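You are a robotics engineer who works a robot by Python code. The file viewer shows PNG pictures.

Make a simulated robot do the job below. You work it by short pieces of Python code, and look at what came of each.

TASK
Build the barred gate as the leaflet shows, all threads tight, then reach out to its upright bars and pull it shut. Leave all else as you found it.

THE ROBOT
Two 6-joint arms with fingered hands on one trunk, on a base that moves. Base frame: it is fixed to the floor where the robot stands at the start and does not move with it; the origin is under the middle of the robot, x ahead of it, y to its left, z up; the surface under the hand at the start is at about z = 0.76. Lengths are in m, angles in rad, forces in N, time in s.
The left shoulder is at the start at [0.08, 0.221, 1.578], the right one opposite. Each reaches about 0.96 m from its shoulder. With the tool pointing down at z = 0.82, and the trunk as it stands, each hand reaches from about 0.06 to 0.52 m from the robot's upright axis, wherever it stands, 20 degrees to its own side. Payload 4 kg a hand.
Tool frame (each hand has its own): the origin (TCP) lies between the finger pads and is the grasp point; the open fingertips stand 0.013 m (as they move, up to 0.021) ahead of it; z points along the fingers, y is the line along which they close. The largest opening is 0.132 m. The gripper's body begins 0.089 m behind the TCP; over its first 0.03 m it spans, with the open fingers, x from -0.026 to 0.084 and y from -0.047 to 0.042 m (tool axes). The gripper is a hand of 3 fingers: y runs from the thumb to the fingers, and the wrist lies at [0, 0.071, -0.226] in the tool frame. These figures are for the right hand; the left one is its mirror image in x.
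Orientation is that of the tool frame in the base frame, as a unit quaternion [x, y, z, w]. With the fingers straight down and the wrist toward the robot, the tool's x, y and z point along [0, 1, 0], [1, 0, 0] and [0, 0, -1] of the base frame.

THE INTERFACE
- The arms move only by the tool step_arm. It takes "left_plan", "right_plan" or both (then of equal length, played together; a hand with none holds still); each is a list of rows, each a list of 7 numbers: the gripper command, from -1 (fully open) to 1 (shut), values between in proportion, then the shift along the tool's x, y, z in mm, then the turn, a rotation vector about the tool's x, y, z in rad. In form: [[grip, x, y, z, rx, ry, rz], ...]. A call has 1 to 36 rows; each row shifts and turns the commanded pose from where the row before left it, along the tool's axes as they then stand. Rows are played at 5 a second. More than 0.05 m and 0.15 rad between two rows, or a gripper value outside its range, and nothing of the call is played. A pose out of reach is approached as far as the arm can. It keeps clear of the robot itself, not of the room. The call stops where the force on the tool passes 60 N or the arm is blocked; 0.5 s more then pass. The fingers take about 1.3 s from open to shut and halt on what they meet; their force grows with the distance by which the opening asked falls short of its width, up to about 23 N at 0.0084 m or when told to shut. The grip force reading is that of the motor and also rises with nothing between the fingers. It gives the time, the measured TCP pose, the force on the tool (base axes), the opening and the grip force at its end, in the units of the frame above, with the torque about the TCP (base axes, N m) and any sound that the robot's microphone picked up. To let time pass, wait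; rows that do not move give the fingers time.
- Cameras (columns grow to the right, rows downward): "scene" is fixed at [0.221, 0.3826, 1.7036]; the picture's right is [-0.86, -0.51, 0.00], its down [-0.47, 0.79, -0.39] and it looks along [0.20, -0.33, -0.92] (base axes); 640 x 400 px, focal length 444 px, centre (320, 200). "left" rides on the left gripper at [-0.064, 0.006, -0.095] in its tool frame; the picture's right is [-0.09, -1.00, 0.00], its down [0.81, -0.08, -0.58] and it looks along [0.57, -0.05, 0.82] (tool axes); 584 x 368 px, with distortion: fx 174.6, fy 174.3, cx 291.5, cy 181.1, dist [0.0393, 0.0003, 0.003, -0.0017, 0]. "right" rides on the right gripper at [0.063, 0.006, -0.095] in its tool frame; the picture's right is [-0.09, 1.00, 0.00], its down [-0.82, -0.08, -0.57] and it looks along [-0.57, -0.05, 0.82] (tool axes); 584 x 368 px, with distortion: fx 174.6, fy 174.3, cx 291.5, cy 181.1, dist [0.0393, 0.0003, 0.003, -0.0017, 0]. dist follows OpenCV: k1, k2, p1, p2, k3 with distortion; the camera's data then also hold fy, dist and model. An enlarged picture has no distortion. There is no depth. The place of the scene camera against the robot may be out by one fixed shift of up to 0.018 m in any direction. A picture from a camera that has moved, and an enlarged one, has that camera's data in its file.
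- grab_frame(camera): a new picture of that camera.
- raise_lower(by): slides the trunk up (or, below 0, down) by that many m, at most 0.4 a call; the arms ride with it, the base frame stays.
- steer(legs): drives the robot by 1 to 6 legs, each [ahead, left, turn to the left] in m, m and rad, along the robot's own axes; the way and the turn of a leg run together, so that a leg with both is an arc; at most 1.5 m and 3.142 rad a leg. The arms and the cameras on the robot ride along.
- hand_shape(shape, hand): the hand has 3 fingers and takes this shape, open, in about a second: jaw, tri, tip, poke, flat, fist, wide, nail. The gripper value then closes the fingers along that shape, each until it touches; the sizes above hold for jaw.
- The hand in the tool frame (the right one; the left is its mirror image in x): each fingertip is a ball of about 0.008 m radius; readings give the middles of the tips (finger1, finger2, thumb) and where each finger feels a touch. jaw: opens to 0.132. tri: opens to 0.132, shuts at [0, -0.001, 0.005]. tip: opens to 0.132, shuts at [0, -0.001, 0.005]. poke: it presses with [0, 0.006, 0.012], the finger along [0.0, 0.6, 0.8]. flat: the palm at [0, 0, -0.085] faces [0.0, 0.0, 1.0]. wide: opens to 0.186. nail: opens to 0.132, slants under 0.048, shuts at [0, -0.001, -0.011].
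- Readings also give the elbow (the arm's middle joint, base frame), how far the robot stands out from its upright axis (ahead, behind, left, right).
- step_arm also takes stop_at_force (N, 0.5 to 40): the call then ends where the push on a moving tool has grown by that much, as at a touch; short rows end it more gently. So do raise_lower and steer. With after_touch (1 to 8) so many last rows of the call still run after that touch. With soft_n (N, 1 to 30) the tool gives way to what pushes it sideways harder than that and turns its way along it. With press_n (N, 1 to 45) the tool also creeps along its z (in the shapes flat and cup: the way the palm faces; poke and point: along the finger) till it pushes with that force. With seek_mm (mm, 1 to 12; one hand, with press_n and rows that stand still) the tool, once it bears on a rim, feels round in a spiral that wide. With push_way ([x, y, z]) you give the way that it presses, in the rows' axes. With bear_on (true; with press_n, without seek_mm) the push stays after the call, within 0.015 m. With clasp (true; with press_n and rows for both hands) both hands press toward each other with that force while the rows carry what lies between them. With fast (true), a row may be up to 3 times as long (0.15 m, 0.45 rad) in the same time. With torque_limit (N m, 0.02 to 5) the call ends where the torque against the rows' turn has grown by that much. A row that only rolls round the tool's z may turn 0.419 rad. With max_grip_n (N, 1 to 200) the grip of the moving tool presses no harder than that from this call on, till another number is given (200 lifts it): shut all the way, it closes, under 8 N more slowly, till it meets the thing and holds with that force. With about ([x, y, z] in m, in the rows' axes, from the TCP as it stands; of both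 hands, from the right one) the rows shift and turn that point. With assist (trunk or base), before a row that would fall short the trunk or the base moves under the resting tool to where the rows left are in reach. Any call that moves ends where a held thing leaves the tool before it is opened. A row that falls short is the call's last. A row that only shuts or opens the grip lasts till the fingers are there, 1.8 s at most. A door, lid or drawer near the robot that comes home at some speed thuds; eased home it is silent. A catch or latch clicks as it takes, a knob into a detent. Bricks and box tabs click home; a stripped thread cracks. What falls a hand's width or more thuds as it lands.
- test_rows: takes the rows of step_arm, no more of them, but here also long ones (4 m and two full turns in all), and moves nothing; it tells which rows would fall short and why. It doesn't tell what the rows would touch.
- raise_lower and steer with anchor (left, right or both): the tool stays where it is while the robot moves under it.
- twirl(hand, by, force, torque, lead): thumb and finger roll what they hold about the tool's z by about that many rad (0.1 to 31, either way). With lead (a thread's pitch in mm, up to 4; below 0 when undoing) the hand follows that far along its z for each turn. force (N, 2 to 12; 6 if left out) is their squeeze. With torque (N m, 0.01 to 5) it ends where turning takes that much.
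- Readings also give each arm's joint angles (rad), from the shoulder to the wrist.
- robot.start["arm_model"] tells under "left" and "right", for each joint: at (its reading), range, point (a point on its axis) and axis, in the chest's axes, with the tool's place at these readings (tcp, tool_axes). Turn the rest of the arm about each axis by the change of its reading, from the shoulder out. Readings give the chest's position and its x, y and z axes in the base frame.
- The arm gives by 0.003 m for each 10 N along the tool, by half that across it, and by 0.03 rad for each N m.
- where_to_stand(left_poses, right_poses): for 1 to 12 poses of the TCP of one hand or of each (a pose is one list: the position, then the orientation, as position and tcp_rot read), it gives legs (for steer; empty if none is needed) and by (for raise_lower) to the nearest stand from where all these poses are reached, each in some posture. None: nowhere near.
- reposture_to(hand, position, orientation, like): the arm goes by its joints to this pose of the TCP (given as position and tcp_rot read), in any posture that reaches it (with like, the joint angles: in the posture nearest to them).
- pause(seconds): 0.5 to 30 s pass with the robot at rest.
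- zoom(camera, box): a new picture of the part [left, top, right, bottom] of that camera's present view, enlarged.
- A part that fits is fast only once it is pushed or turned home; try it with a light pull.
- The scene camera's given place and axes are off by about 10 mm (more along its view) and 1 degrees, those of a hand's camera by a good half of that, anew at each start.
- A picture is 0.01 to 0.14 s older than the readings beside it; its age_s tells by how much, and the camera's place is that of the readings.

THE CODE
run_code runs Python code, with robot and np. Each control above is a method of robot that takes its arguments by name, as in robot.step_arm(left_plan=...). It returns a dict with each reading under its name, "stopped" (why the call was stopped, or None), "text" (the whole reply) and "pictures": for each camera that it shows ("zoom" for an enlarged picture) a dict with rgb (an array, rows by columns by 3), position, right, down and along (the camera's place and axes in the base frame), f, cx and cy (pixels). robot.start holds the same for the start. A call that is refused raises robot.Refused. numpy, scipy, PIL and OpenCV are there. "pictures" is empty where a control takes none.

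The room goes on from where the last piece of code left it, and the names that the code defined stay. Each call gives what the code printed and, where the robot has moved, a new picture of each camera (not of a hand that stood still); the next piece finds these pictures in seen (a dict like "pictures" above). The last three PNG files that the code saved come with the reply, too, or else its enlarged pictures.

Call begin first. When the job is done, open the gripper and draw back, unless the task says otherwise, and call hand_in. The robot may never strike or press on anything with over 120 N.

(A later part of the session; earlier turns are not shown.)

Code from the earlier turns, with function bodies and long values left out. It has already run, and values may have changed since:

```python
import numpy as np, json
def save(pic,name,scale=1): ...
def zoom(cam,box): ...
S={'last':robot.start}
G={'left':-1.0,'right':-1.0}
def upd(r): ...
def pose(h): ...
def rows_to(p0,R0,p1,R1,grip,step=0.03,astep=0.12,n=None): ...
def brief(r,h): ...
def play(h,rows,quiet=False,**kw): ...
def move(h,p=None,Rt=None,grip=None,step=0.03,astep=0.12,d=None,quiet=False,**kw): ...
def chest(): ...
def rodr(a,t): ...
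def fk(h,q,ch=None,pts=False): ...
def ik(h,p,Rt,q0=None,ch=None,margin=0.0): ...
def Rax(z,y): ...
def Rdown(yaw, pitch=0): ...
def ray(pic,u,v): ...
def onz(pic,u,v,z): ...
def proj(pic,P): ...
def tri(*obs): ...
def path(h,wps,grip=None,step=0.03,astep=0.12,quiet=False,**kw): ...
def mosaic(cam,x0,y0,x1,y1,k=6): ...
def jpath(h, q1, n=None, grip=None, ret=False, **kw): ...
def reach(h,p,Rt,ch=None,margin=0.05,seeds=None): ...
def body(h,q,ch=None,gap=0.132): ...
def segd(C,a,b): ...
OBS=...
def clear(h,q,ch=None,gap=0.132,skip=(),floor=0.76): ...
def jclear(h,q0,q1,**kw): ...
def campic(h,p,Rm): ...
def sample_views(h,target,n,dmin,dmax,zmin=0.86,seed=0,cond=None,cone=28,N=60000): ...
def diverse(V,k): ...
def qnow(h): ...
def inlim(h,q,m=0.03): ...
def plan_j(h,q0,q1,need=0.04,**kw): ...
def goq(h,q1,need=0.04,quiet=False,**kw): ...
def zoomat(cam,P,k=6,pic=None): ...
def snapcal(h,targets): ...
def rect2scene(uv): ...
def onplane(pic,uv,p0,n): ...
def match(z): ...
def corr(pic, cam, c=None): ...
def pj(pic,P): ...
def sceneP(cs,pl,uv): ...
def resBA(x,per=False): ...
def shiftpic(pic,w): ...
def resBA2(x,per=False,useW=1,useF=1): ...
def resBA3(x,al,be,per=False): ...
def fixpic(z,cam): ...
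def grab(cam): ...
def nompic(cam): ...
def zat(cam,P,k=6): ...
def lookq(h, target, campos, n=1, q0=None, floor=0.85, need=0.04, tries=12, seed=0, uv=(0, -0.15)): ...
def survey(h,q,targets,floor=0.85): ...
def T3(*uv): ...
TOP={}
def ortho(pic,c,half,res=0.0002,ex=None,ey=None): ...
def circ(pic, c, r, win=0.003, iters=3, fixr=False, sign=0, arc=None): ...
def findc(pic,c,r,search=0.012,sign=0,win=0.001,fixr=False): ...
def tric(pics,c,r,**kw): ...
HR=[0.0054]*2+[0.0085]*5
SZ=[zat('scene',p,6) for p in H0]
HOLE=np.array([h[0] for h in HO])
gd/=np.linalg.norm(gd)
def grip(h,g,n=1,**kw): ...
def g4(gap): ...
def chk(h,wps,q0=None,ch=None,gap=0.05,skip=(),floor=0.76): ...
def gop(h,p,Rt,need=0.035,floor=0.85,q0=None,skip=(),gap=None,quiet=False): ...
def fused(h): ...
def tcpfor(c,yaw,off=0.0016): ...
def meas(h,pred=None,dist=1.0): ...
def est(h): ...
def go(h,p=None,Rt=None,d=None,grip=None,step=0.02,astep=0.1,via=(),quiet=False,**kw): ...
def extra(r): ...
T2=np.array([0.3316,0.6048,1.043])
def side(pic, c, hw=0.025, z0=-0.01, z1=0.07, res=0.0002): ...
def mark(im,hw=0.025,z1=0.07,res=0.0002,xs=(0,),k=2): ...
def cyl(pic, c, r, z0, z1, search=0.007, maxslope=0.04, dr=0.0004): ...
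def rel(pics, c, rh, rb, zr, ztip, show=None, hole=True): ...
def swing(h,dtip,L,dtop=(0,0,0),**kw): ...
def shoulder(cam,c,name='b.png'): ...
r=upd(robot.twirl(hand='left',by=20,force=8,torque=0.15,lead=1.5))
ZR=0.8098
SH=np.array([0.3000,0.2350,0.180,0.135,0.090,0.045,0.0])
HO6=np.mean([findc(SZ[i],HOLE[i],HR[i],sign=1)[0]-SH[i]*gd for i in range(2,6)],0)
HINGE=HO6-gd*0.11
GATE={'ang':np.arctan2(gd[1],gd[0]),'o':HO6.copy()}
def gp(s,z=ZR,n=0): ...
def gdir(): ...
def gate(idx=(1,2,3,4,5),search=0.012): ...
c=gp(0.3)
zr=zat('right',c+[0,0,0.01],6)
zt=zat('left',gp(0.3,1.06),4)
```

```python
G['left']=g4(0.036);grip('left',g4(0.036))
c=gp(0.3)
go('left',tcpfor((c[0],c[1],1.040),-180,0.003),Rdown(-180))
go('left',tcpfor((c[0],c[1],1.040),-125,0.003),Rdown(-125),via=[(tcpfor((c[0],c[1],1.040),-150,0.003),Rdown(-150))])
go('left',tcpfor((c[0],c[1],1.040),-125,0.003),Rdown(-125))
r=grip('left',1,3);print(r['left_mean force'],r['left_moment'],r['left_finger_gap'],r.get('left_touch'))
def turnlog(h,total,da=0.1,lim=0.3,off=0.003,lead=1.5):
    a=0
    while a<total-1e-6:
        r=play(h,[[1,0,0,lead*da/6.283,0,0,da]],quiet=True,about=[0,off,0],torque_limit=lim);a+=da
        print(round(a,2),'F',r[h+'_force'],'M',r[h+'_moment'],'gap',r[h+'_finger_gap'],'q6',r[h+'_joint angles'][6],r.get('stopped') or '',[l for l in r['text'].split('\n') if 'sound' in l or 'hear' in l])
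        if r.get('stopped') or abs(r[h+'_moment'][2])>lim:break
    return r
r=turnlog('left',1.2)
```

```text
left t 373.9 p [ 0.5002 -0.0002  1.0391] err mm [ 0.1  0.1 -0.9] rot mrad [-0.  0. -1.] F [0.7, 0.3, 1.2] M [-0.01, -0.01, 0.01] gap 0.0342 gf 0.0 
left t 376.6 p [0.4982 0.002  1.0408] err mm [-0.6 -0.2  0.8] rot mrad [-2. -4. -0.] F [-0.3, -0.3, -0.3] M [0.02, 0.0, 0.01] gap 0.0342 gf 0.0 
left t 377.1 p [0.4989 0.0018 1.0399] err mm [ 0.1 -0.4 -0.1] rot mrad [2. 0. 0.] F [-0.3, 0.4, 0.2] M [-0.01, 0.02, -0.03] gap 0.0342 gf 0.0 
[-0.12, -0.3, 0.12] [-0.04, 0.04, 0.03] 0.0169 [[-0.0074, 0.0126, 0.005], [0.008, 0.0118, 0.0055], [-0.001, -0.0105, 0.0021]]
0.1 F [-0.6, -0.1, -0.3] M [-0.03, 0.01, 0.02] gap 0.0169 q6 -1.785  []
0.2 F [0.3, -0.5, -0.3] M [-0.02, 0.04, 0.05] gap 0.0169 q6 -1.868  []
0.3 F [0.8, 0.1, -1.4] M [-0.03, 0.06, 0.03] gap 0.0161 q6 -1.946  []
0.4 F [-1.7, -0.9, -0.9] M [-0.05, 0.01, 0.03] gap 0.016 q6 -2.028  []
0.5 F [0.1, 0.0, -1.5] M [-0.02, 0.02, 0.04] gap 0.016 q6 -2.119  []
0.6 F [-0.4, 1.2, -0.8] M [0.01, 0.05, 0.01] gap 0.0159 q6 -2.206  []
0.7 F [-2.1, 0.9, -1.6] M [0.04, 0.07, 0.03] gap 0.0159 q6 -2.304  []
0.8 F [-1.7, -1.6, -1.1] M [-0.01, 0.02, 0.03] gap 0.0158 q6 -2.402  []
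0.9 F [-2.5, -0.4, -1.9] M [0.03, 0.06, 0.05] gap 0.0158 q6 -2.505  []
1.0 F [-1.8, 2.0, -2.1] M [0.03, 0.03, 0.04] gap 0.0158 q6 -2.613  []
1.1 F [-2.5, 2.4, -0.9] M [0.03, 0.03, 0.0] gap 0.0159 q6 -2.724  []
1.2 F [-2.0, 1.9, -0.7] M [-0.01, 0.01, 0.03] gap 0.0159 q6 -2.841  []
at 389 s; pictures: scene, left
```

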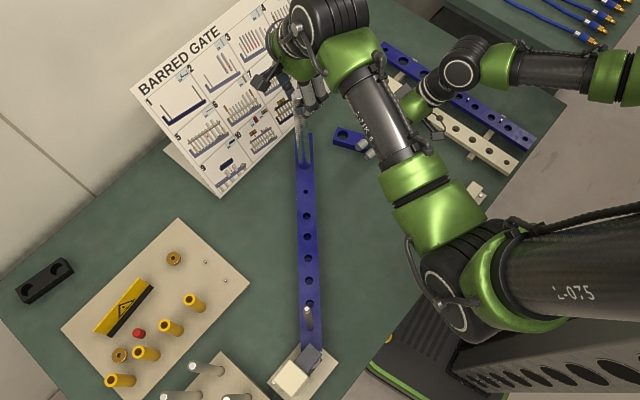

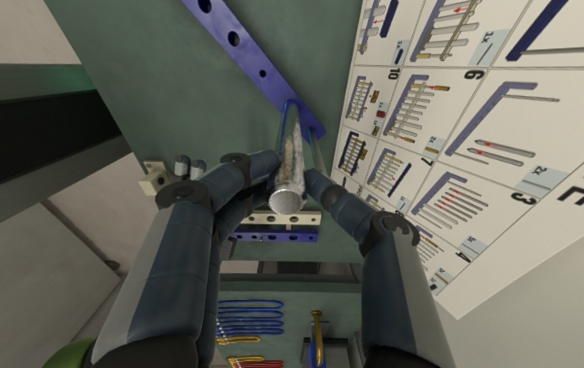

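```python
def sounds(r): return [l for l in r['text'].split('\n') if any(w in l.lower() for w in('sound','heard','micro','click','crack','thud'))]
def stroke(h,c,z,y0,total=1.2,lim=0.3,off=0.003,opn=0.036,lead=1.5,da=0.1,grp=1):
    grip(h,g4(opn))
    cur=np.degrees(np.arctan2(*est(h)[1].apply([0,1,0])[1::-1]));cur=y0+((cur-y0+180)%360-180)
    via=[(tcpfor((c[0],c[1],z),y,off),Rdown(y)) for y in np.linspace(cur,y0,5)[1:-1]]
    go(h,tcpfor((c[0],c[1],z),y0,off),Rdown(y0),via=via,astep=0.14,quiet=True)
    go(h,tcpfor((c[0],c[1],z),y0,off),Rdown(y0),quiet=True)
    grip(h,grp,2)
    n=int(round(total/da))
    r=play(h,[[grp,0,0,lead*da/6.283,0,0,da]]*n+[[grp,0,0,0,0,0,0]]*2,quiet=True,about=[0,off,0],torque_limit=lim)
    y1=np.degrees(np.arctan2(*pose(h)[1].apply([0,1,0])[1::-1]))
    print('turned',round((y0-y1+180)%360-180,1),'F',r[h+'_force'],'M',r[h+'_moment'],'gap',r[h+'_finger_gap'],r.get('stopped') or '',sounds(r))
    return r
for i in range(3):
    grip('left',g4(0.036));gate((2,3,4,5));c=gp(0.3)
    r=stroke('left',c,1.040,-125)
    if r['stopped']:break
```

```text
gate -55.79 [0.329  0.2482 0.8098] n 4 res 6e-05
turned 68.2 F [-1.8, 0.1, -0.1] M [0.04, 0.04, 0.18] gap 0.0181  []
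gate -55.66 [0.3291 0.2482 0.8098] n 4 res 6e-05
turned 33.8 F [1.8, -1.5, -0.5] M [-0.03, 0.01, 0.23] gap 0.0159 stopped in row 7 (left hand): the torque grew by the amount asked; the commanded pose is now the measured one []
at 409 s; pictures: scene, left, 335_zoom.png, 336_zoom.png, 337_zoom.png
```

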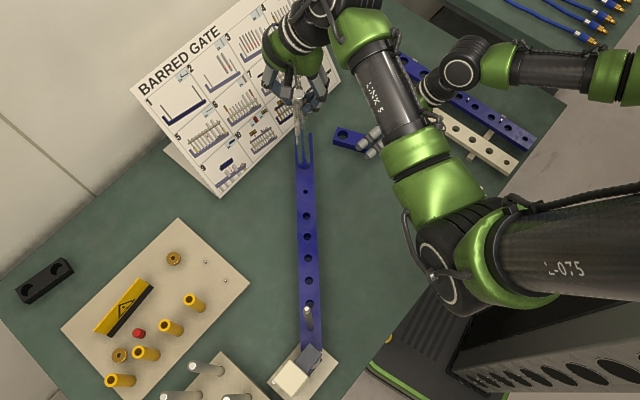

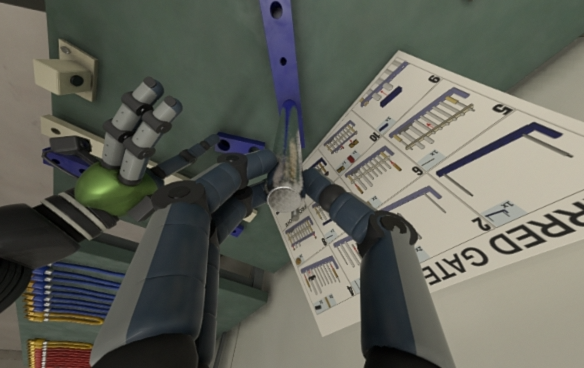

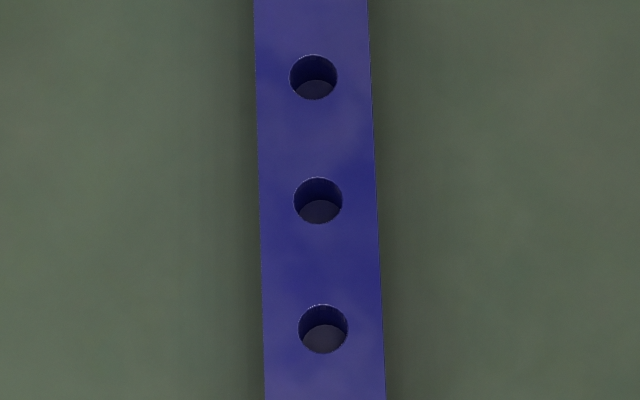

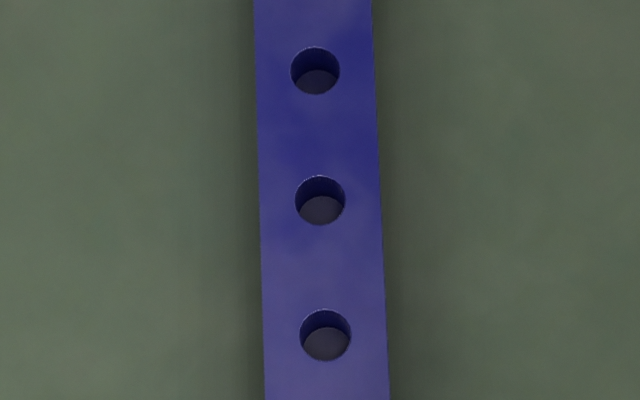

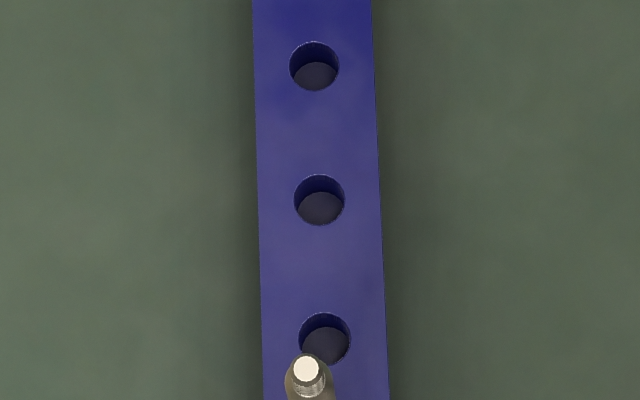

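```python
r=turnlog('left',0.5,da=0.05,lim=0.45,lead=0)
```

```text
0.05 F [1.2, -3.0, 0.1] M [0.0, 0.01, 0.38] gap 0.016 q6 -2.243  []
0.1 F [1.6, -2.7, -0.4] M [-0.02, 0.0, 0.42] gap 0.016 q6 -2.285  []
0.15 F [3.1, -2.2, -0.4] M [0.03, 0.02, 0.19] gap 0.016 q6 -2.339  []
0.2 F [2.3, -5.1, 0.5] M [0.02, 0.0, 0.26] gap 0.0158 q6 -2.386  []
0.25 F [0.9, -6.9, 0.4] M [0.02, 0.04, 0.31] gap 0.0155 q6 -2.436  []
0.3 F [0.4, -5.5, 0.1] M [-0.02, 0.0, 0.33] gap 0.0154 q6 -2.482  []
0.35 F [0.6, -6.6, 0.2] M [0.01, -0.01, 0.39] gap 0.0156 q6 -2.534  []
0.4 F [1.8, -6.3, 0.4] M [0.02, 0.01, 0.35] gap 0.0155 q6 -2.588  []
0.45 F [2.6, -7.9, 0.4] M [0.02, 0.0, 0.24] gap 0.0151 q6 -2.646  []
0.5 F [1.6, -6.7, 0.3] M [0.02, 0.02, 0.33] gap 0.0152 q6 -2.704  []
at 416 s; pictures: scene, left
```

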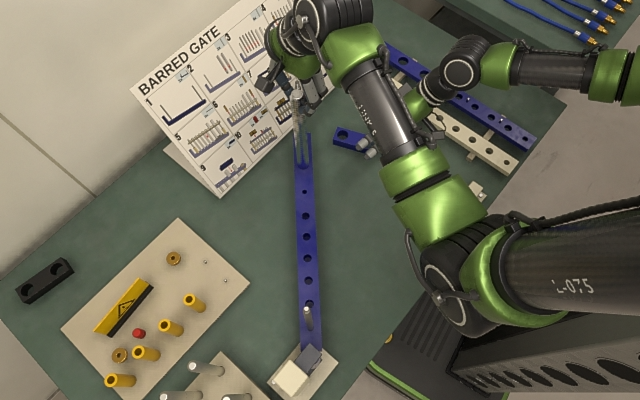

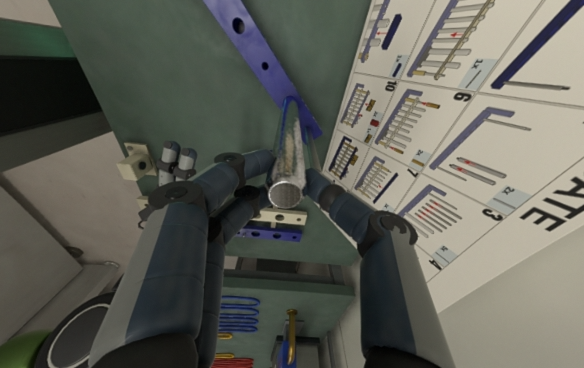

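```python
r=grip('left',g4(0.05));print(sounds(r))
p,Rt=est('left');go('left',[p[0],p[1],1.11],step=0.02)
def gate(idx=(2,3,4,5),search=0.012):
    P=[];s=[];c=gp(np.mean(SH[list(idx)]));z=zat('scene',c,3.2 if 1 in idx else 4.5)
    for i in idx:
        h=findc(z,gp(SH[i]),[0.0052,0.00825][i>1],search=search,sign=1,fixr=True)
        if h[3]>0.7:P.append(h[0]);s.append(SH[i])
    P=np.array(P);s=np.array(s);u=(P-HINGE).sum(0);u[2]=0;u/=np.linalg.norm(u)
    setgate(np.arctan2(u[1],u[0]))
    print('gate',np.degrees(GATE['ang']).round(2),GATE['o'],'n',len(s),'res',np.abs(P-np.outer(s,u)-GATE['o']).max().round(5))
HINGE=HO6-gd*0.1
GOB={}
def setgate(a):
    GATE['ang']=a;GATE['o']=HINGE+0.1*np.array([np.cos(a),np.sin(a),0])
    for k,(s,zt,r_) in GOB.items():OBS[k]=(gp(s),gp(s,zt),r_)
GOB.update(farrod=(0.355,1.02,0.007),nearrod=(-0.045,1.02,0.007),H0=(0.3,1.055,0.0125))
gate()
gop('left',tcpfor((T2[0],T2[1],1.10),-90,0.003),Rdown(-90))
go('left',tcpfor((T2[0],T2[1],1.09),-90,0.003),Rdown(-90))
z=zat('left',T2,4);print(findc(z,T2,0.0088,search=0.004,win=0.002));save(z,'a.png')
```

```text
[]
left t 420.0 p [0.5028 0.0003 1.1096] err mm [ 0.3  3.3 -0.4] rot mrad [  0.  -2. -17.] F [-0.1, -0.7, -0.7] M [0.02, -0.01, 0.01] gap 0.0488 gf 0.0 
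gate -55.25 [0.3297 0.2486 0.8098] n 4 res 3e-05
left t 426.0 p [0.3308 0.6088 1.1   ] q [ 1.     0.     0.001 -0.003] F [0.3, -0.9, -0.3] M [-0.01, -0.01, -0.04] gap 0.0488 gf 0.0  
left t 426.9 p [0.3315 0.6071 1.0898] err mm [-0.1 -0.7 -0.2] rot mrad [-4.  2.  0.] F [0.1, -0.2, 0.1] M [0.0, -0.03, 0.0] gap 0.0488 gf 0.0 
(array([0.3321, 0.604 , 1.043 ]), np.float64(0.008803607269971057), 9.749042224056208e-05, 0.9777777777777777)
at 427 s; pictures: scene, left, a.png
```

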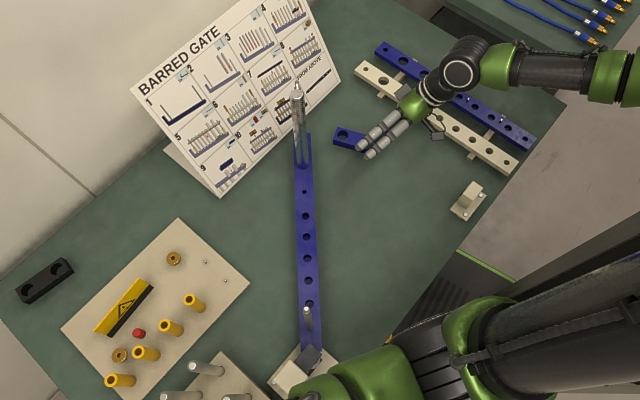

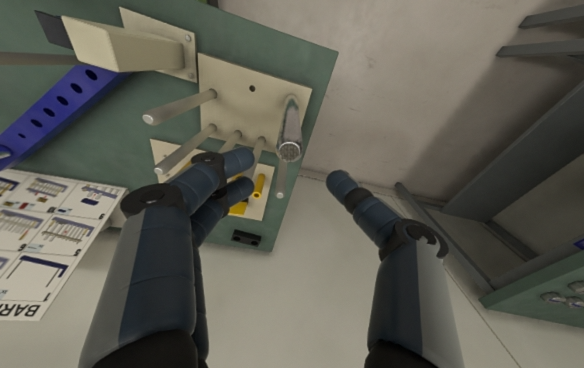

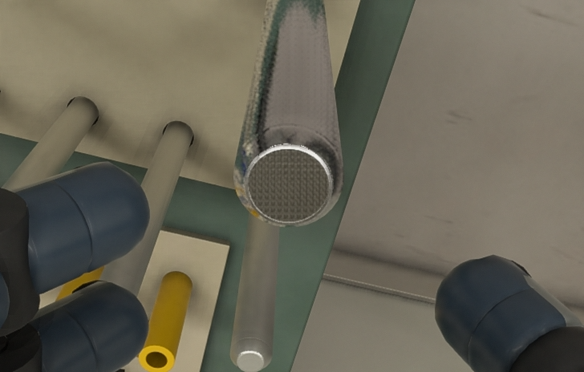

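```python
T2=np.array([0.3319,0.6044,1.043])
go('left',tcpfor((T2[0],T2[1],1.05),-90,0.003),Rdown(-90))
r=go('left',tcpfor((T2[0],T2[1],1.023),-90,0.003),Rdown(-90),stop_at_force=4);assert not r['stopped']
r=grip('left',1,3);print(r['left_mean force'],r['left_finger_gap'],r.get('left_touch'))
r=go('left',d=[0,0,0.062],step=0.01,stop_at_force=8);assert not r['stopped']
del OBS['T2']
via=[(tcpfor((0.345,0.54,1.085),-98,0.003),Rdown(-98)),(tcpfor((0.362,0.505,1.085),-105,0.003),Rdown(-105)),(tcpfor((0.3715,0.445,1.085),-112,0.003),Rdown(-112))]
r=go('left',tcpfor((0.378,0.38,1.085),-122,0.003),Rdown(-122),via=via,step=0.008,stop_at_force=4);assert not r['stopped']
c=gp(0.235)
r=go('left',tcpfor((*c[:2],1.085),-160,0.003),Rdown(-160),via=[(np.array([0.45,0.19,1.085]),Rdown(-145))],step=0.015)
r=go('left',tcpfor((*c[:2],1.07),-160,0.003),Rdown(-160),step=0.005,stop_at_force=3)
zr=zat('right',c+[0,0,0.03],4);zs=zat('scene',c+[0,0,0.03],6)
d,s=rel([zr,zs],c,0.0052,0.0125,[(0.034,0.075),(0.036,0.085)],0.017)
```

```text
left t 427.8 p [0.3323 0.6071 1.0495] err mm [ 0.4 -0.3 -0.5] rot mrad [-2. -2. -0.] F [-0.7, 0.1, -0.6] M [0.0, 0.0, 0.04] gap 0.0488 gf 0.0 
left t 429.4 p [0.3321 0.6077 1.0233] err mm [0.2 0.3 0.3] rot mrad [1. 0. 0.] F [0.3, 0.6, 0.4] M [-0.02, -0.02, 0.01] gap 0.0488 gf 0.1 
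[-0.2, -0.35, -0.01] 0.0149 [[-0.0078, 0.0132, 0.006], [0.0068, 0.0111, 0.0048], [-0.0005, -0.0103, 0.0043]]
left t 434.3 p [0.3318 0.6074 1.0853] err mm [-0.3 -0.3  0. ] rot mrad [ 1. -0. -1.] F [0.7, -0.3, -2.7] M [-0.03, 0.02, -0.01] gap 0.0148 gf 23.2 
left t 444.1 p [0.3806 0.3822 1.0848] err mm [ 1.  -0.3 -0.2] rot mrad [1. 2. 3.] F [0.1, -0.8, -1.5] M [0.06, 0.02, 0.02] gap 0.0149 gf 22.9 
left t 449.3 p [0.4642 0.055  1.0859] err mm [-2.2 -1.6  0.9] rot mrad [-5. -3. -4.] F [0.6, 0.5, -3.2] M [-0.02, 0.01, 0.01] gap 0.0148 gf 22.6 
left t 451.0 p [0.467  0.0574 1.0691] err mm [ 0.5  0.9 -0.9] rot mrad [ 2.  2. -2.] F [-0.2, -0.4, -2.2] M [0.0, -0.05, -0.04] gap 0.0148 gf 22.9 
   right hole [1.6 1.2] 0.99 off 1.65 slope -0.012 r 12.6
   scene hole [-0.1  0.1] 0.84 off -1.04 slope -0.006 r 12.5
  offset mm [ 1.75 -0.59] slope [-0.003  0.014]
at 451 s; pictures: scene, left, a.png
```

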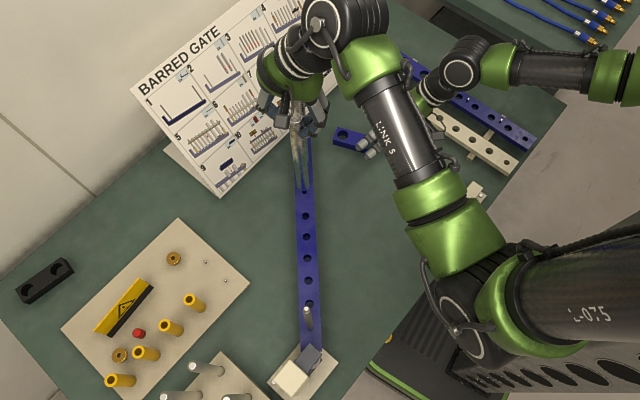

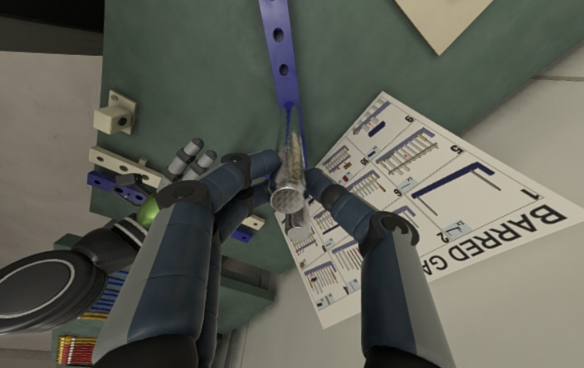

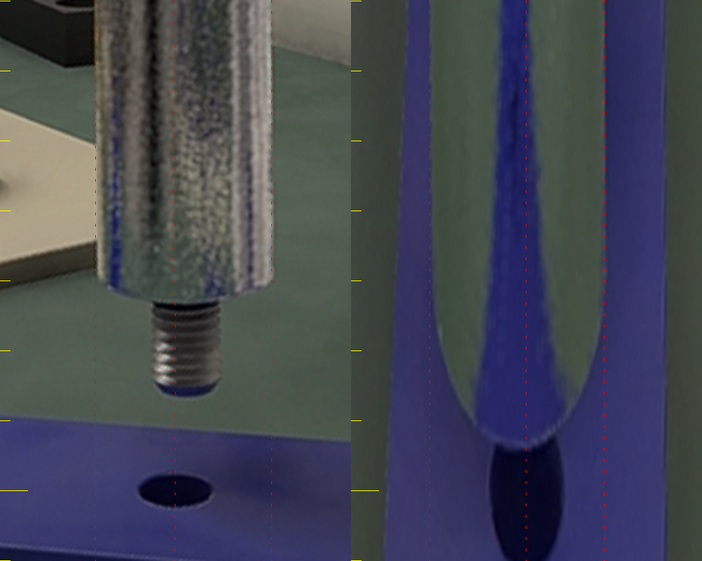

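```python
swing('left',-d,0.243,dtop=(-0.0007,-0.0017,0))
go('left',d=[0,0,-0.008],step=0.004)
zr=zat('right',c+[0,0,0.03],4);zs=zat('scene',c+[0,0,0.03],6)
d,s=rel([zr,zs],c,0.0052,0.0125,[(0.026,0.075),(0.028,0.085)],0.008)
assert np.linalg.norm(d)<0.002
go('left',d=-d+[0,0,-0.004],step=0.003)
r=go('left',d=[0,0,-0.018],step=0.001,stop_at_force=3)
shoulder('right',c)
```

```text
left t 451.6 p [0.4664 0.0561 1.0692] err mm [0.2 0.4 0. ] rot mrad [-0.  1. -1.] F [-0.1, -0.2, -2.9] M [0.03, 0.03, 0.02] gap 0.0148 gf 23.0 
left t 452.4 p [0.4661 0.0563 1.0612] err mm [-0.3  0.1  0.1] rot mrad [ 0.  1. -0.] F [-0.3, -0.4, -2.1] M [-0.03, -0.03, 0.02] gap 0.0148 gf 23.1 
   right hole [1.6 1.2] 0.9 off -0.4 slope 0.0 r 12.6
   scene hole [-0.2 -0. ] 0.64 off 0.49 slope -0.008 r 12.5
  offset mm [-0.59 -0.03] slope [0.006 0.006]
left t 453.3 p [0.4669 0.0562 1.0572] err mm [ 0.2 -0.1 -0. ] rot mrad [0. 1. 0.] F [0.1, 1.1, -1.9] M [0.06, -0.01, -0.03] gap 0.0147 gf 23.1 
left t 456.9 p [0.4664 0.0563 1.0444] err mm [-0.5  0.1  5.2] rot mrad [-0.  2. -0.] F [-0.3, -0.1, -0.8] M [0.03, 0.0, 0.03] gap 0.0145 gf 22.9 stopped in row 15 (left hand): the force on the tool changed by as much as was asked; the commanded pose now lies on the row's line, as far along as the tool got
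at 457 s; pictures: scene, left, a.png, b.png
```

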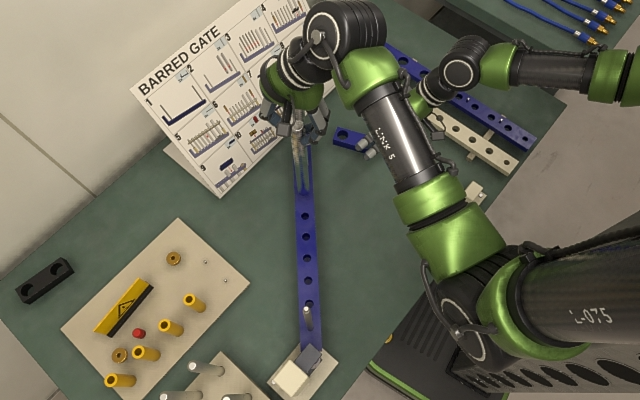

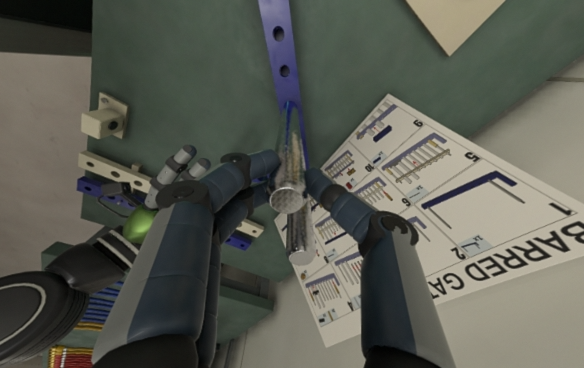

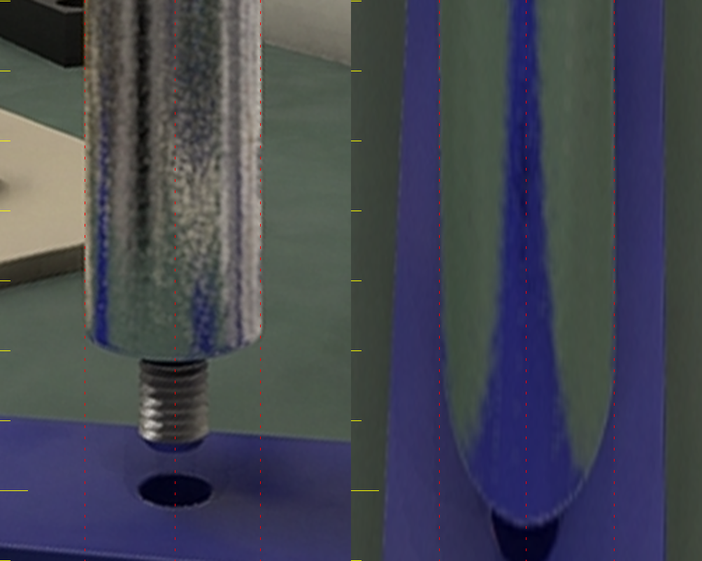

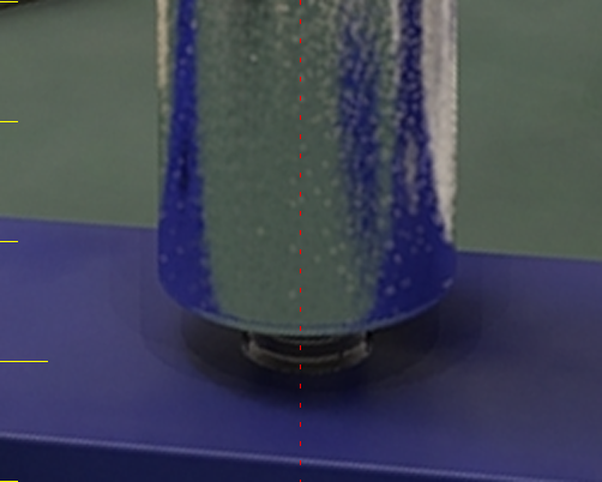

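```python
r=upd(robot.twirl(hand='left',by=6.3,force=8,torque=0.15,lead=1.5));brief(r,'left');extra(r);G['left']=g4(0.029)
gate();c=gp(0.235);im1=shoulder('right',c)
z=1.0435
for i in range(22):
    z=max(z-0.0003,1.039)
    r=stroke('left',c,z,-120,total=1.2,lim=0.3)
    if r['stopped'] or abs(r['left_moment'][2])>0.12:break
    if i%4==3: grip('left',g4(0.036));gate();c=gp(0.235)
im2=shoulder('right',c);save(np.hstack([im1,im2]),'b.png')
```

```text
left t 519.9 p [0.4628 0.054  1.0443] q [ 0.762 -0.647 -0.019  0.   ] F [1.2, -0.1, -0.3] M [-0.01, 0.01, -0.02] gap 0.0188 gf 0.1  
   | left_mean force: [0.25, -0.32, -0.26]
   | left_touch: [-, -, [-0.0002, -0.0111, 0.0034]]
   | right_mean force: [0.23, 0.33, 0.01]
   | fingers rolled: 5.061
   | strokes: 9
gate -55.36 [0.3295 0.2485 0.8098] n 4 res 5e-05
turned 68.6 F [-0.1, -0.2, 0.4] M [0.09, 0.03, 0.0] gap 0.0181  []
turned 68.9 F [-1.2, 0.8, -0.1] M [0.08, 0.04, 0.0] gap 0.0167  []
turned 68.6 F [-0.9, -0.5, 0.5] M [0.02, 0.01, 0.01] gap 0.0171  []
turned 68.8 F [-1.5, 1.3, 0.7] M [0.01, 0.03, 0.03] gap 0.0179  []
gate -55.28 [0.3296 0.2486 0.8098] n 4 res 6e-05
turned 68.8 F [1.0, -1.0, -2.8] M [0.03, 0.0, 0.07] gap 0.0175  []
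turned 68.4 F [0.2, -0.9, 0.5] M [-0.03, 0.06, 0.06] gap 0.0187  []
turned 68.8 F [0.3, 0.2, 0.0] M [0.03, 0.03, -0.02] gap 0.0187  []
turned 68.7 F [-0.2, -0.8, -0.9] M [0.01, -0.01, 0.03] gap 0.0162  []
gate -55.2 [0.3298 0.2487 0.8098] n 4 res 6e-05
turned 68.7 F [-1.4, -1.0, -0.9] M [-0.02, 0.04, 0.07] gap 0.0185  []
turned 68.6 F [-0.9, 1.1, 1.2] M [0.02, -0.02, 0.0] gap 0.018  []
turned 68.9 F [-1.1, 2.7, 0.4] M [0.05, 0.04, -0.01] gap 0.0172  []
turned 68.8 F [0.4, -1.2, 0.2] M [0.01, 0.05, 0.03] gap 0.0168  []
gate -55.05 [0.33   0.2488 0.8098] n 4 res 7e-05
turned 68.4 F [-1.3, -1.8, 1.4] M [-0.02, 0.07, -0.01] gap 0.0179  []
turned 68.7 F [-2.0, 0.8, 1.0] M [0.0, 0.09, 0.06] gap 0.0156  []
turned 68.9 F [-0.5, 1.7, -0.2] M [0.02, 0.05, 0.0] gap 0.0179  []
turned 68.8 F [-2.1, 0.8, 0.3] M [0.02, 0.04, -0.02] gap 0.0166  []
gate -54.92 [0.3302 0.249  0.8098] n 4 res 4e-05
turned 68.8 F [-0.3, 0.2, -2.1] M [0.0, 0.04, 0.03] gap 0.0169  []
turned 36.7 F [0.7, -0.9, -0.5] M [-0.06, 0.04, 0.16] gap 0.0182 stopped in row 8 (left hand): the torque grew by the amount asked; the commanded pose is now the measured one []
at 700 s; pictures: scene, left, b.png
```

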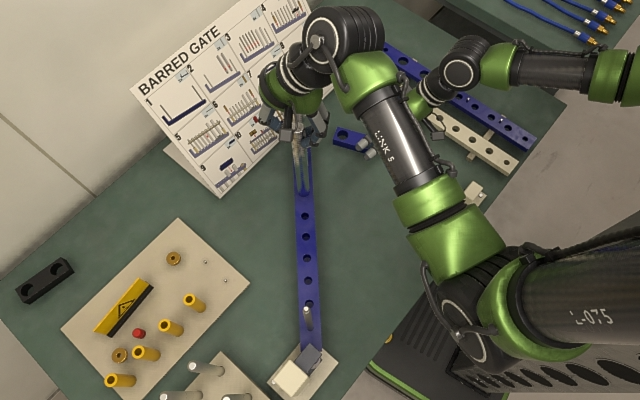

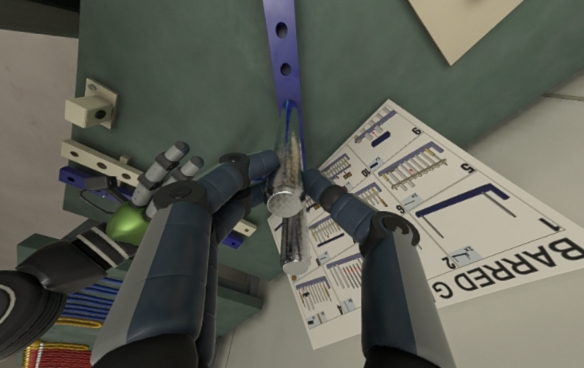

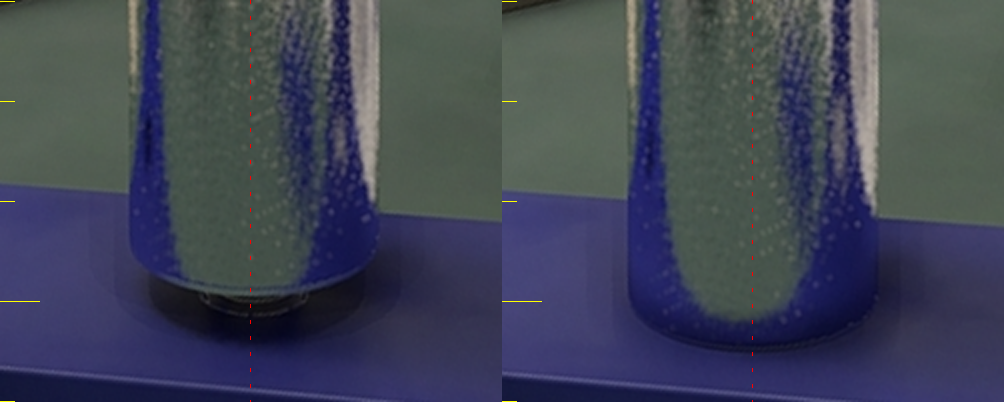

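```python
r=turnlog('left',0.3,da=0.05,lim=0.45,lead=0)
grip('left',g4(0.036));upd(robot.pause(seconds=0.5));meas('left');gate();c=gp(0.235)
r=stroke('left',c,1.040,-125,total=0.2,lim=0.5,lead=0,da=0.05)
r=turnlog('left',0.25,da=0.05,lim=0.5,lead=0)
r=grip('left',g4(0.04));print(sounds(r));upd(robot.pause(seconds=0.5));meas('left')
p,Rt=est('left');go('left',[p[0],p[1],1.11],step=0.02)
GOB['H1']=(0.235,1.055,0.0125);gate()
```

```text
0.05 F [1.5, -1.1, -0.5] M [-0.02, 0.03, 0.3] gap 0.0182 q6 -2.285  []
0.1 F [0.9, -1.7, 0.4] M [-0.05, 0.03, 0.37] gap 0.0183 q6 -2.33  []
0.15 F [0.8, -1.4, -0.2] M [-0.03, 0.03, 0.41] gap 0.0183 q6 -2.377  []
0.2 F [1.4, -1.0, 0.7] M [-0.01, 0.02, 0.38] gap 0.0183 q6 -2.429  []
0.25 F [1.3, -4.0, 0.1] M [-0.02, 0.0, 0.24] gap 0.0185 q6 -2.482  []
0.3 F [0.4, -4.8, 0.5] M [-0.01, 0.03, 0.32] gap 0.018 q6 -2.531  []
gate -55.03 [0.33   0.2489 0.8098] n 4 res 8e-05
turned 10.9 F [1.8, -1.7, -0.4] M [-0.05, 0.03, 0.36] gap 0.0172  []
0.05 F [2.4, -0.3, -0.3] M [-0.01, 0.01, 0.38] gap 0.0171 q6 -1.974  []
0.1 F [1.5, -2.1, -0.2] M [-0.02, 0.02, 0.34] gap 0.0171 q6 -2.014  []
0.15 F [3.0, -3.1, 0.2] M [-0.02, 0.01, 0.21] gap 0.0173 q6 -2.061  []
0.2 F [1.8, -4.0, -0.5] M [0.01, 0.03, 0.24] gap 0.0167 q6 -2.1  []
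0.25 F [3.0, -5.5, 0.2] M [0.0, -0.01, 0.32] gap 0.0169 q6 -2.142  []
[]
left t 721.4 p [0.4661 0.0577 1.1096] err mm [-2.3  2.4 -0.4] rot mrad [ -4. -14. -26.] F [-0.3, 1.0, 0.1] M [0.02, -0.03, -0.01] gap 0.0392 gf 0.0 
gate -55.14 [0.3298 0.2487 0.8098] n 4 res 5e-05
at 721 s; pictures: scene, left, 564_zoom.png, 582_zoom.png
```

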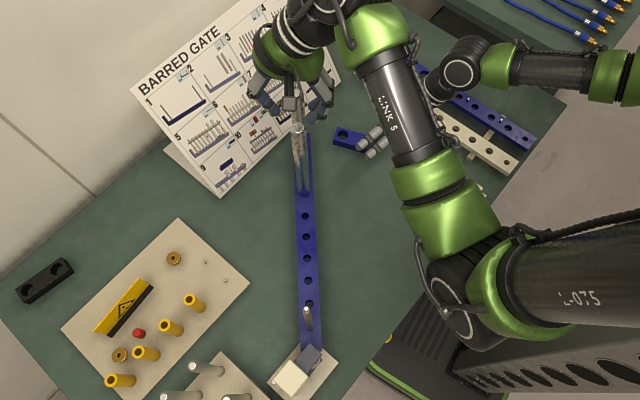

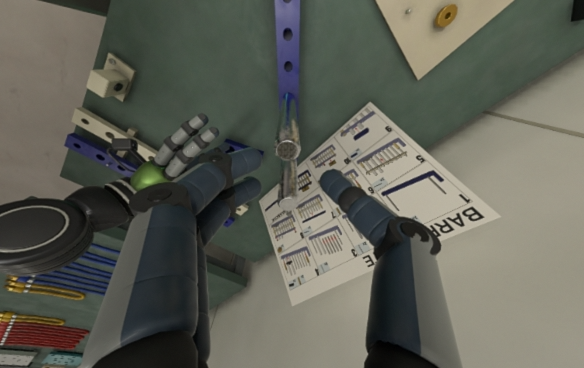

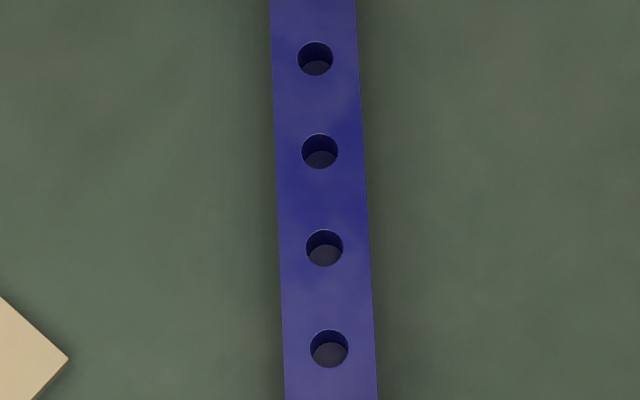

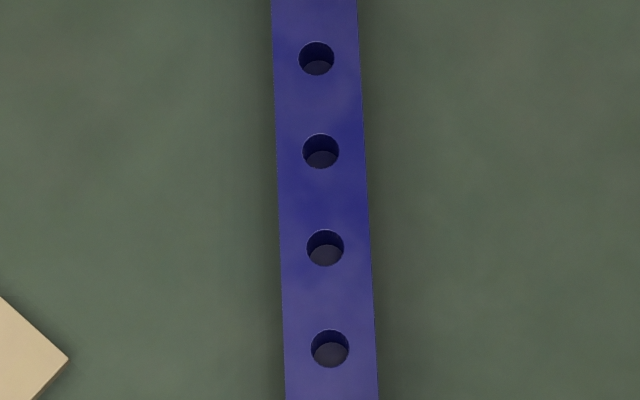

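```python
def toolpic(h):
    o=corr(campic(h,np.zeros(3),np.eye(3)),h);return o
tp=toolpic('left')
def onx(u,v,x):
    o,d=ray(tp,u,v);return (o+d*(x-o[0])/d[0])*1000
print('gap .039 tipc',onx(250,158,-0.012),'DIP',onx(219,157,-0.021),'PIP',onx(163,197,-0.022),'thumb tip',onx(331,181,0),'th DIP',onx(348,201,0),'th PIP',onx(407,229,-0.011))
print(S['last']['left_fingertips'])
for gap in (0.039,0.028):
    grip('left',g4(gap));z=zoom('left',[120,100,460,314]);save(z,'f%d.png'%(gap*1000),2)
    print(S['last']['left_fingertips'])
```

```text
gap .039 tipc [-12.      28.529    5.2558] DIP [-21.      40.6436 -13.4514] PIP [-22.      48.0953 -47.8828] thumb tip [  0.     -27.5125   4.2008] th DIP [  0.     -33.9996 -16.2001] th PIP [-11.     -48.7252 -45.1325]
[[-0.012, 0.028, 0.0049], [0.0128, 0.0283, 0.0046], [0.0008, -0.0289, 0.0042]]
[[-0.012, 0.028, 0.0049], [0.0128, 0.0283, 0.0046], [0.0008, -0.0289, 0.0042]]
[[-0.0111, 0.022, 0.0055], [0.012, 0.0218, 0.0053], [-0.0003, -0.0224, 0.0037]]
at 723 s; pictures: scene, left, f39.png, f28.png
```

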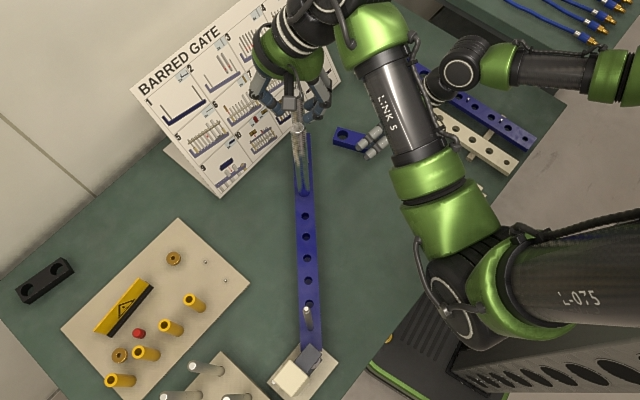

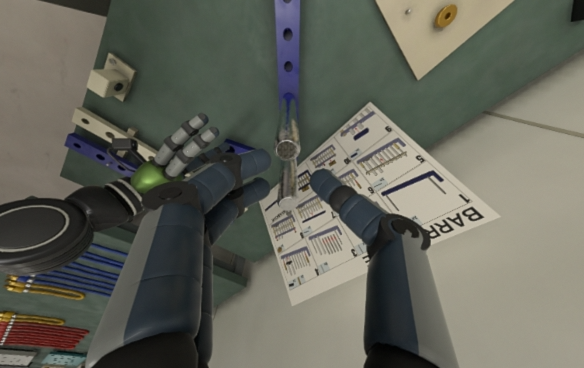

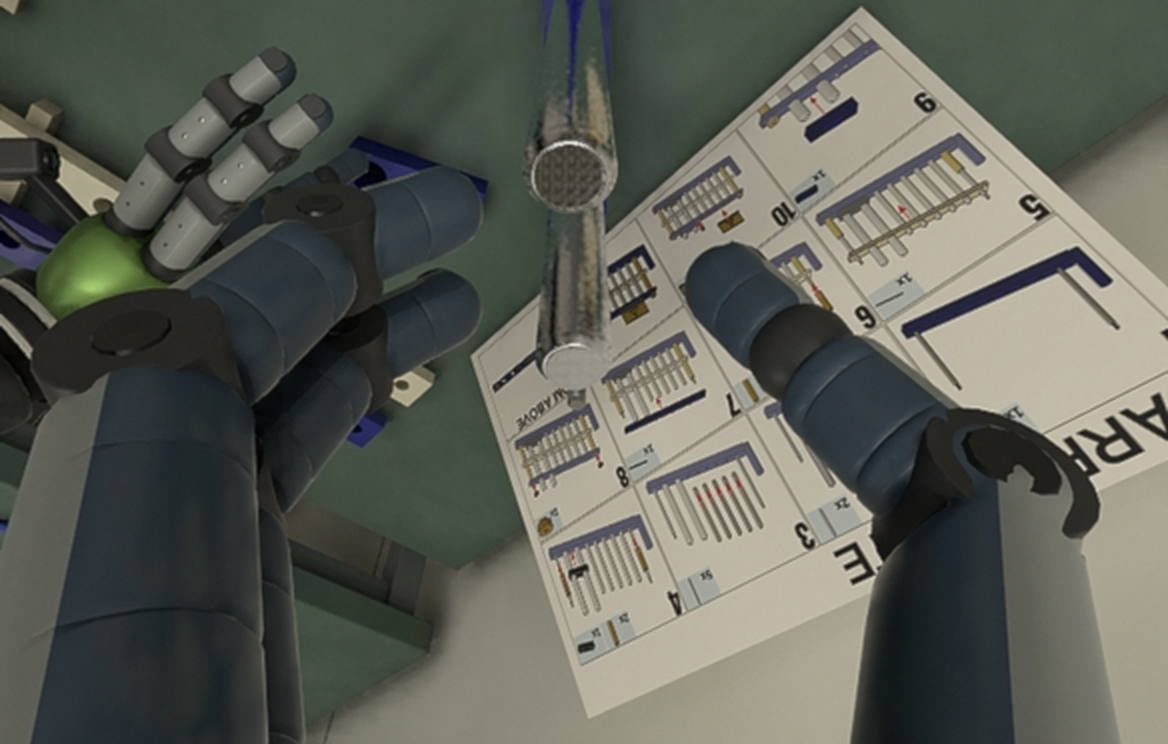

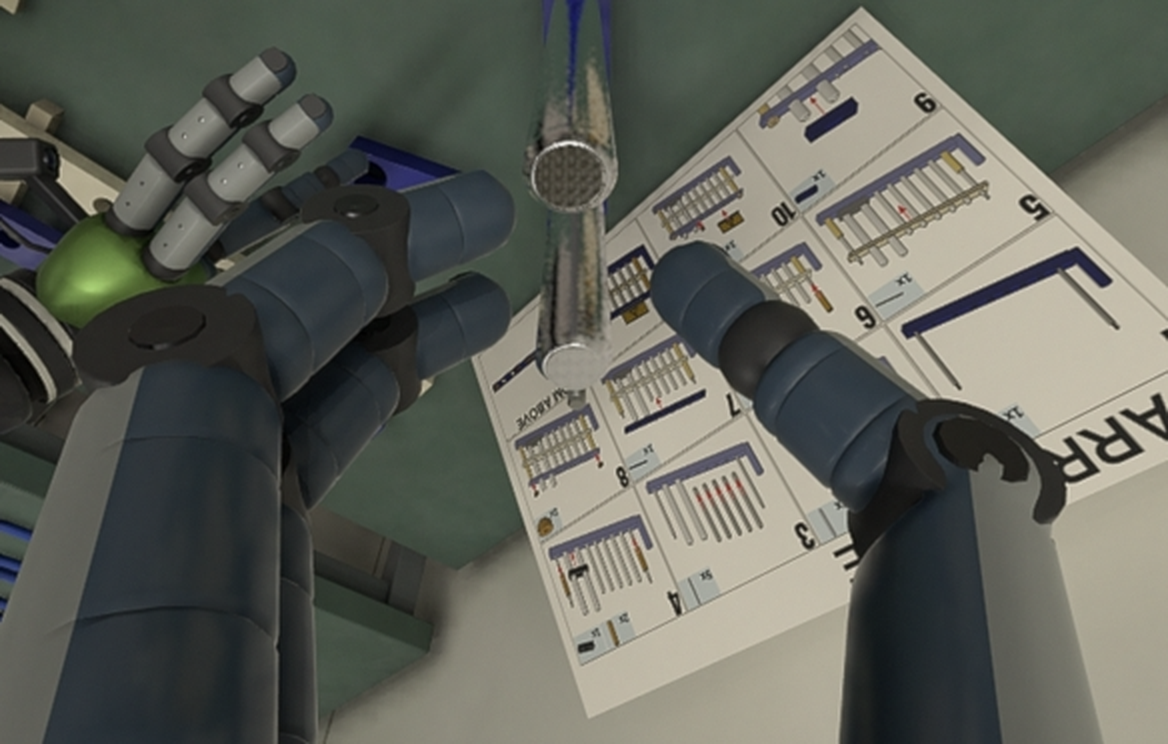

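```python
def body(h,q,ch=None,gap=0.132):
    p,Rm,P=fk(h,q,ch,pts=True);return bodyT(h,p,Rm,gap,P)
def bodyT(h,p,Rm,gap,P=None):
    s=1 if h=='right' else -1;g=gap/2+0.008;w=max(0,1-gap/0.132)
    pip=0.033+0.53*g;L=[]
    for xs,sg,dip in(((0.012,-0.012),1,0.018*w),((0,),-1,0.010*w)):
        K=np.array([(g,0.005,0.0083),(g+dip,-0.0145,0.0095),(pip,-0.047,0.012),(0.034,-0.1,0.013)])
        K=np.vstack([K[i]+(K[i+1]-K[i])*t for i,n in enumerate((2,3,3)) for t in np.arange(n)/n]+[K[3]])
        for x_ in xs:L+=[(x_,sg*k[0],k[1],k[2]) for k in K]
    L+=[(0,0,-0.132,0.045),(s*0.066,0.006,-0.11,0.022),(s*0.05,0.01,-0.135,0.025),(0,0.025,-0.17,0.05)]
    L=np.array(L);C=list(L[:,:3]@Rm.T+p);r=list(L[:,3])
    if P is not None:
        C.append(P[4]);r.append(0.062)
        for t in np.linspace(0,1,6): C.append(P[4]*(1-t)+P[2]*t);r.append(0.055 if t<0.7 else 0.08)
    return np.array(C),np.array(r)
def armgap(ql,qr):
    a,ra=body('left',ql);b,rb=body('right',qr)
    return (np.linalg.norm(a[:,None]-b[None],axis=2)-ra[:,None]-rb[None]).min()
qR=lookq('right',gp(0.10,0.84),np.array((0.235,-0.075,0.92)),floor=0.79,need=0.02,tries=25,uv=(0,-0.35));print(qR,fk('right',qR)[0],clear('right',qR))
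for s in SH[2:]:
    q,e=reach('left',gp(s,0.985),Rdown(-145));print(s,q,round(e,4),clear('left',q,gap=0.028),round(armgap(q,qR),3))
for k,y in (('b5',-110),('b1',-115),('b2',-110),('b3',-105),('b4',-100)):
    q,e=reach('left',np.array([*TOP[k][:2],0.962]),Rdown(y));print(k,q,round(e,4),clear('left',q,gap=0.028,skip=(k,'b5','b1') if k!='b5' else (k,)))
```

```text
[-0.2183 -0.398   0.      1.5152  0.5906 -0.7868 -1.564 ] [ 0.3212 -0.0022  0.8976] (0.0594, 'table')
0.18 [-0.4911 -0.1174  0.      1.8217 -0.6211 -1.3844 -2.0224] 0.0 (0.0254, 'H1') 0.043
0.135 [-0.4225 -0.2223  0.      1.9187 -0.6014 -1.3388 -2.0746] 0.0 (0.0602, 'H1') 0.051
0.09 [-0.3336 -0.3236  0.      2.0009 -0.574  -1.274  -2.1397] 0.0 (0.0731, 'nearrod') 0.08
0.045 [-0.2162 -0.4191  0.      2.0683 -0.5332 -1.1887 -2.2297] 0.0 (0.05, 'nearrod') 0.113
0.0 [-0.059  -0.5044  0.      2.1206 -0.4668 -1.0843 -2.3639] 0.0 (0.0244, 'nearrod') 0.151
b5 [ 0.5993 -0.2569  0.      1.88   -0.4408 -1.0704 -2.4161] 0.0 (0.0217, 'post')
b1 [ 0.4703 -0.1227  0.      1.7586 -0.46   -1.1    -2.38  ] 0.0 (0.0062, 'b2')
b2 [ 0.5772 -0.0211  0.      1.6535 -0.4506 -1.0883 -2.3981] 0.0 (0.0053, 'b3')
b3 [ 0.6647  0.0951  0.      1.5195 -0.4548 -1.0722 -2.3895] 0.0 (0.0008, 'b2')
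b4 [ 0.7349  0.2212  0.      1.3576 -0.4729 -1.0478 -2.3537] 0.0 (0.0022, 'b3')
at 723 s; pictures: none, as the robot has not moved
```

```python
def pickbar(k,yaw):
    t=TOP[k].copy();t[2]=0.9826
    grip('left',g4(0.028))
    gop('left',tcpfor((t[0],t[1],1.04),yaw,0.003),Rdown(yaw),need=0.025,quiet=True)
    go('left',tcpfor((t[0],t[1],1.02),yaw,0.003),Rdown(yaw),quiet=True)
    z=zat('left',t,5);f=findc(z,t,0.0056,search=0.004,win=0.0015);print('top',f[0]-t,f[1:])
    assert f[3]>0.6
    t=0.5*(t+f[0])
    go('left',tcpfor((t[0],t[1],1.0),yaw,0.003),Rdown(yaw),quiet=True)
    r=go('left',tcpfor((t[0],t[1],0.963),yaw,0.003),Rdown(yaw),step=0.01,stop_at_force=3);assert not r['stopped']
    r=grip('left',1,3,max_grip_n=12);print(r['left_mean force'],r['left_finger_gap'],r['left_grasp_force'],r.get('left_touch'))
    r=go('left',d=[0,0,0.075],step=0.008,stop_at_force=6);assert not r['stopped']
    del OBS[k]
gop('left',np.array([0.38,0.33,1.10]),Rdown(-125))
goq('right',qR,floor=0.80)
pickbar('b5',-115)
```

```text
left t 726.3 p [0.3799 0.3299 1.1012] q [ 0.954 -0.298 -0.002  0.001] F [0.6, -0.1, -0.4] M [-0.01, 0.04, -0.01] gap 0.027 gf 0.0  
right t 728.2 p [ 0.3229 -0.0029  0.8958] q [0.02  0.813 0.564 0.148] F [-0.4, 1.5, 0.3] M [-0.04, 0.02, 0.01] gap 0.131 gf 0.0  
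top [ 0.0006 -0.0015  0.    ] (np.float64(0.005492350648032982), 0.00014800166082448008, 0.8555555555555555)
left t 733.8 p [0.3379 0.4488 0.9635] err mm [-0.1  0.1  0.5] rot mrad [0. 1. 1.] F [0.1, 0.3, 0.3] M [0.0, 0.02, -0.04] gap 0.027 gf 0.0 
[-0.19, 0.06, 0.16] 0.0066 10.4 [[-0.0052, 0.0087, 0.0047], [0.0069, 0.0079, 0.0047], [0.0006, -0.0031, 0.004]]
left t 739.7 p [0.3379 0.449  1.0382] err mm [ 0.   0.2 -0.2] rot mrad [ 0. -0. -0.] F [-0.2, 0.0, -0.4] M [-0.05, 0.01, -0.02] gap 0.0066 gf 12.3
at 740 s; pictures: scene, right, left, 597_zoom.png
```

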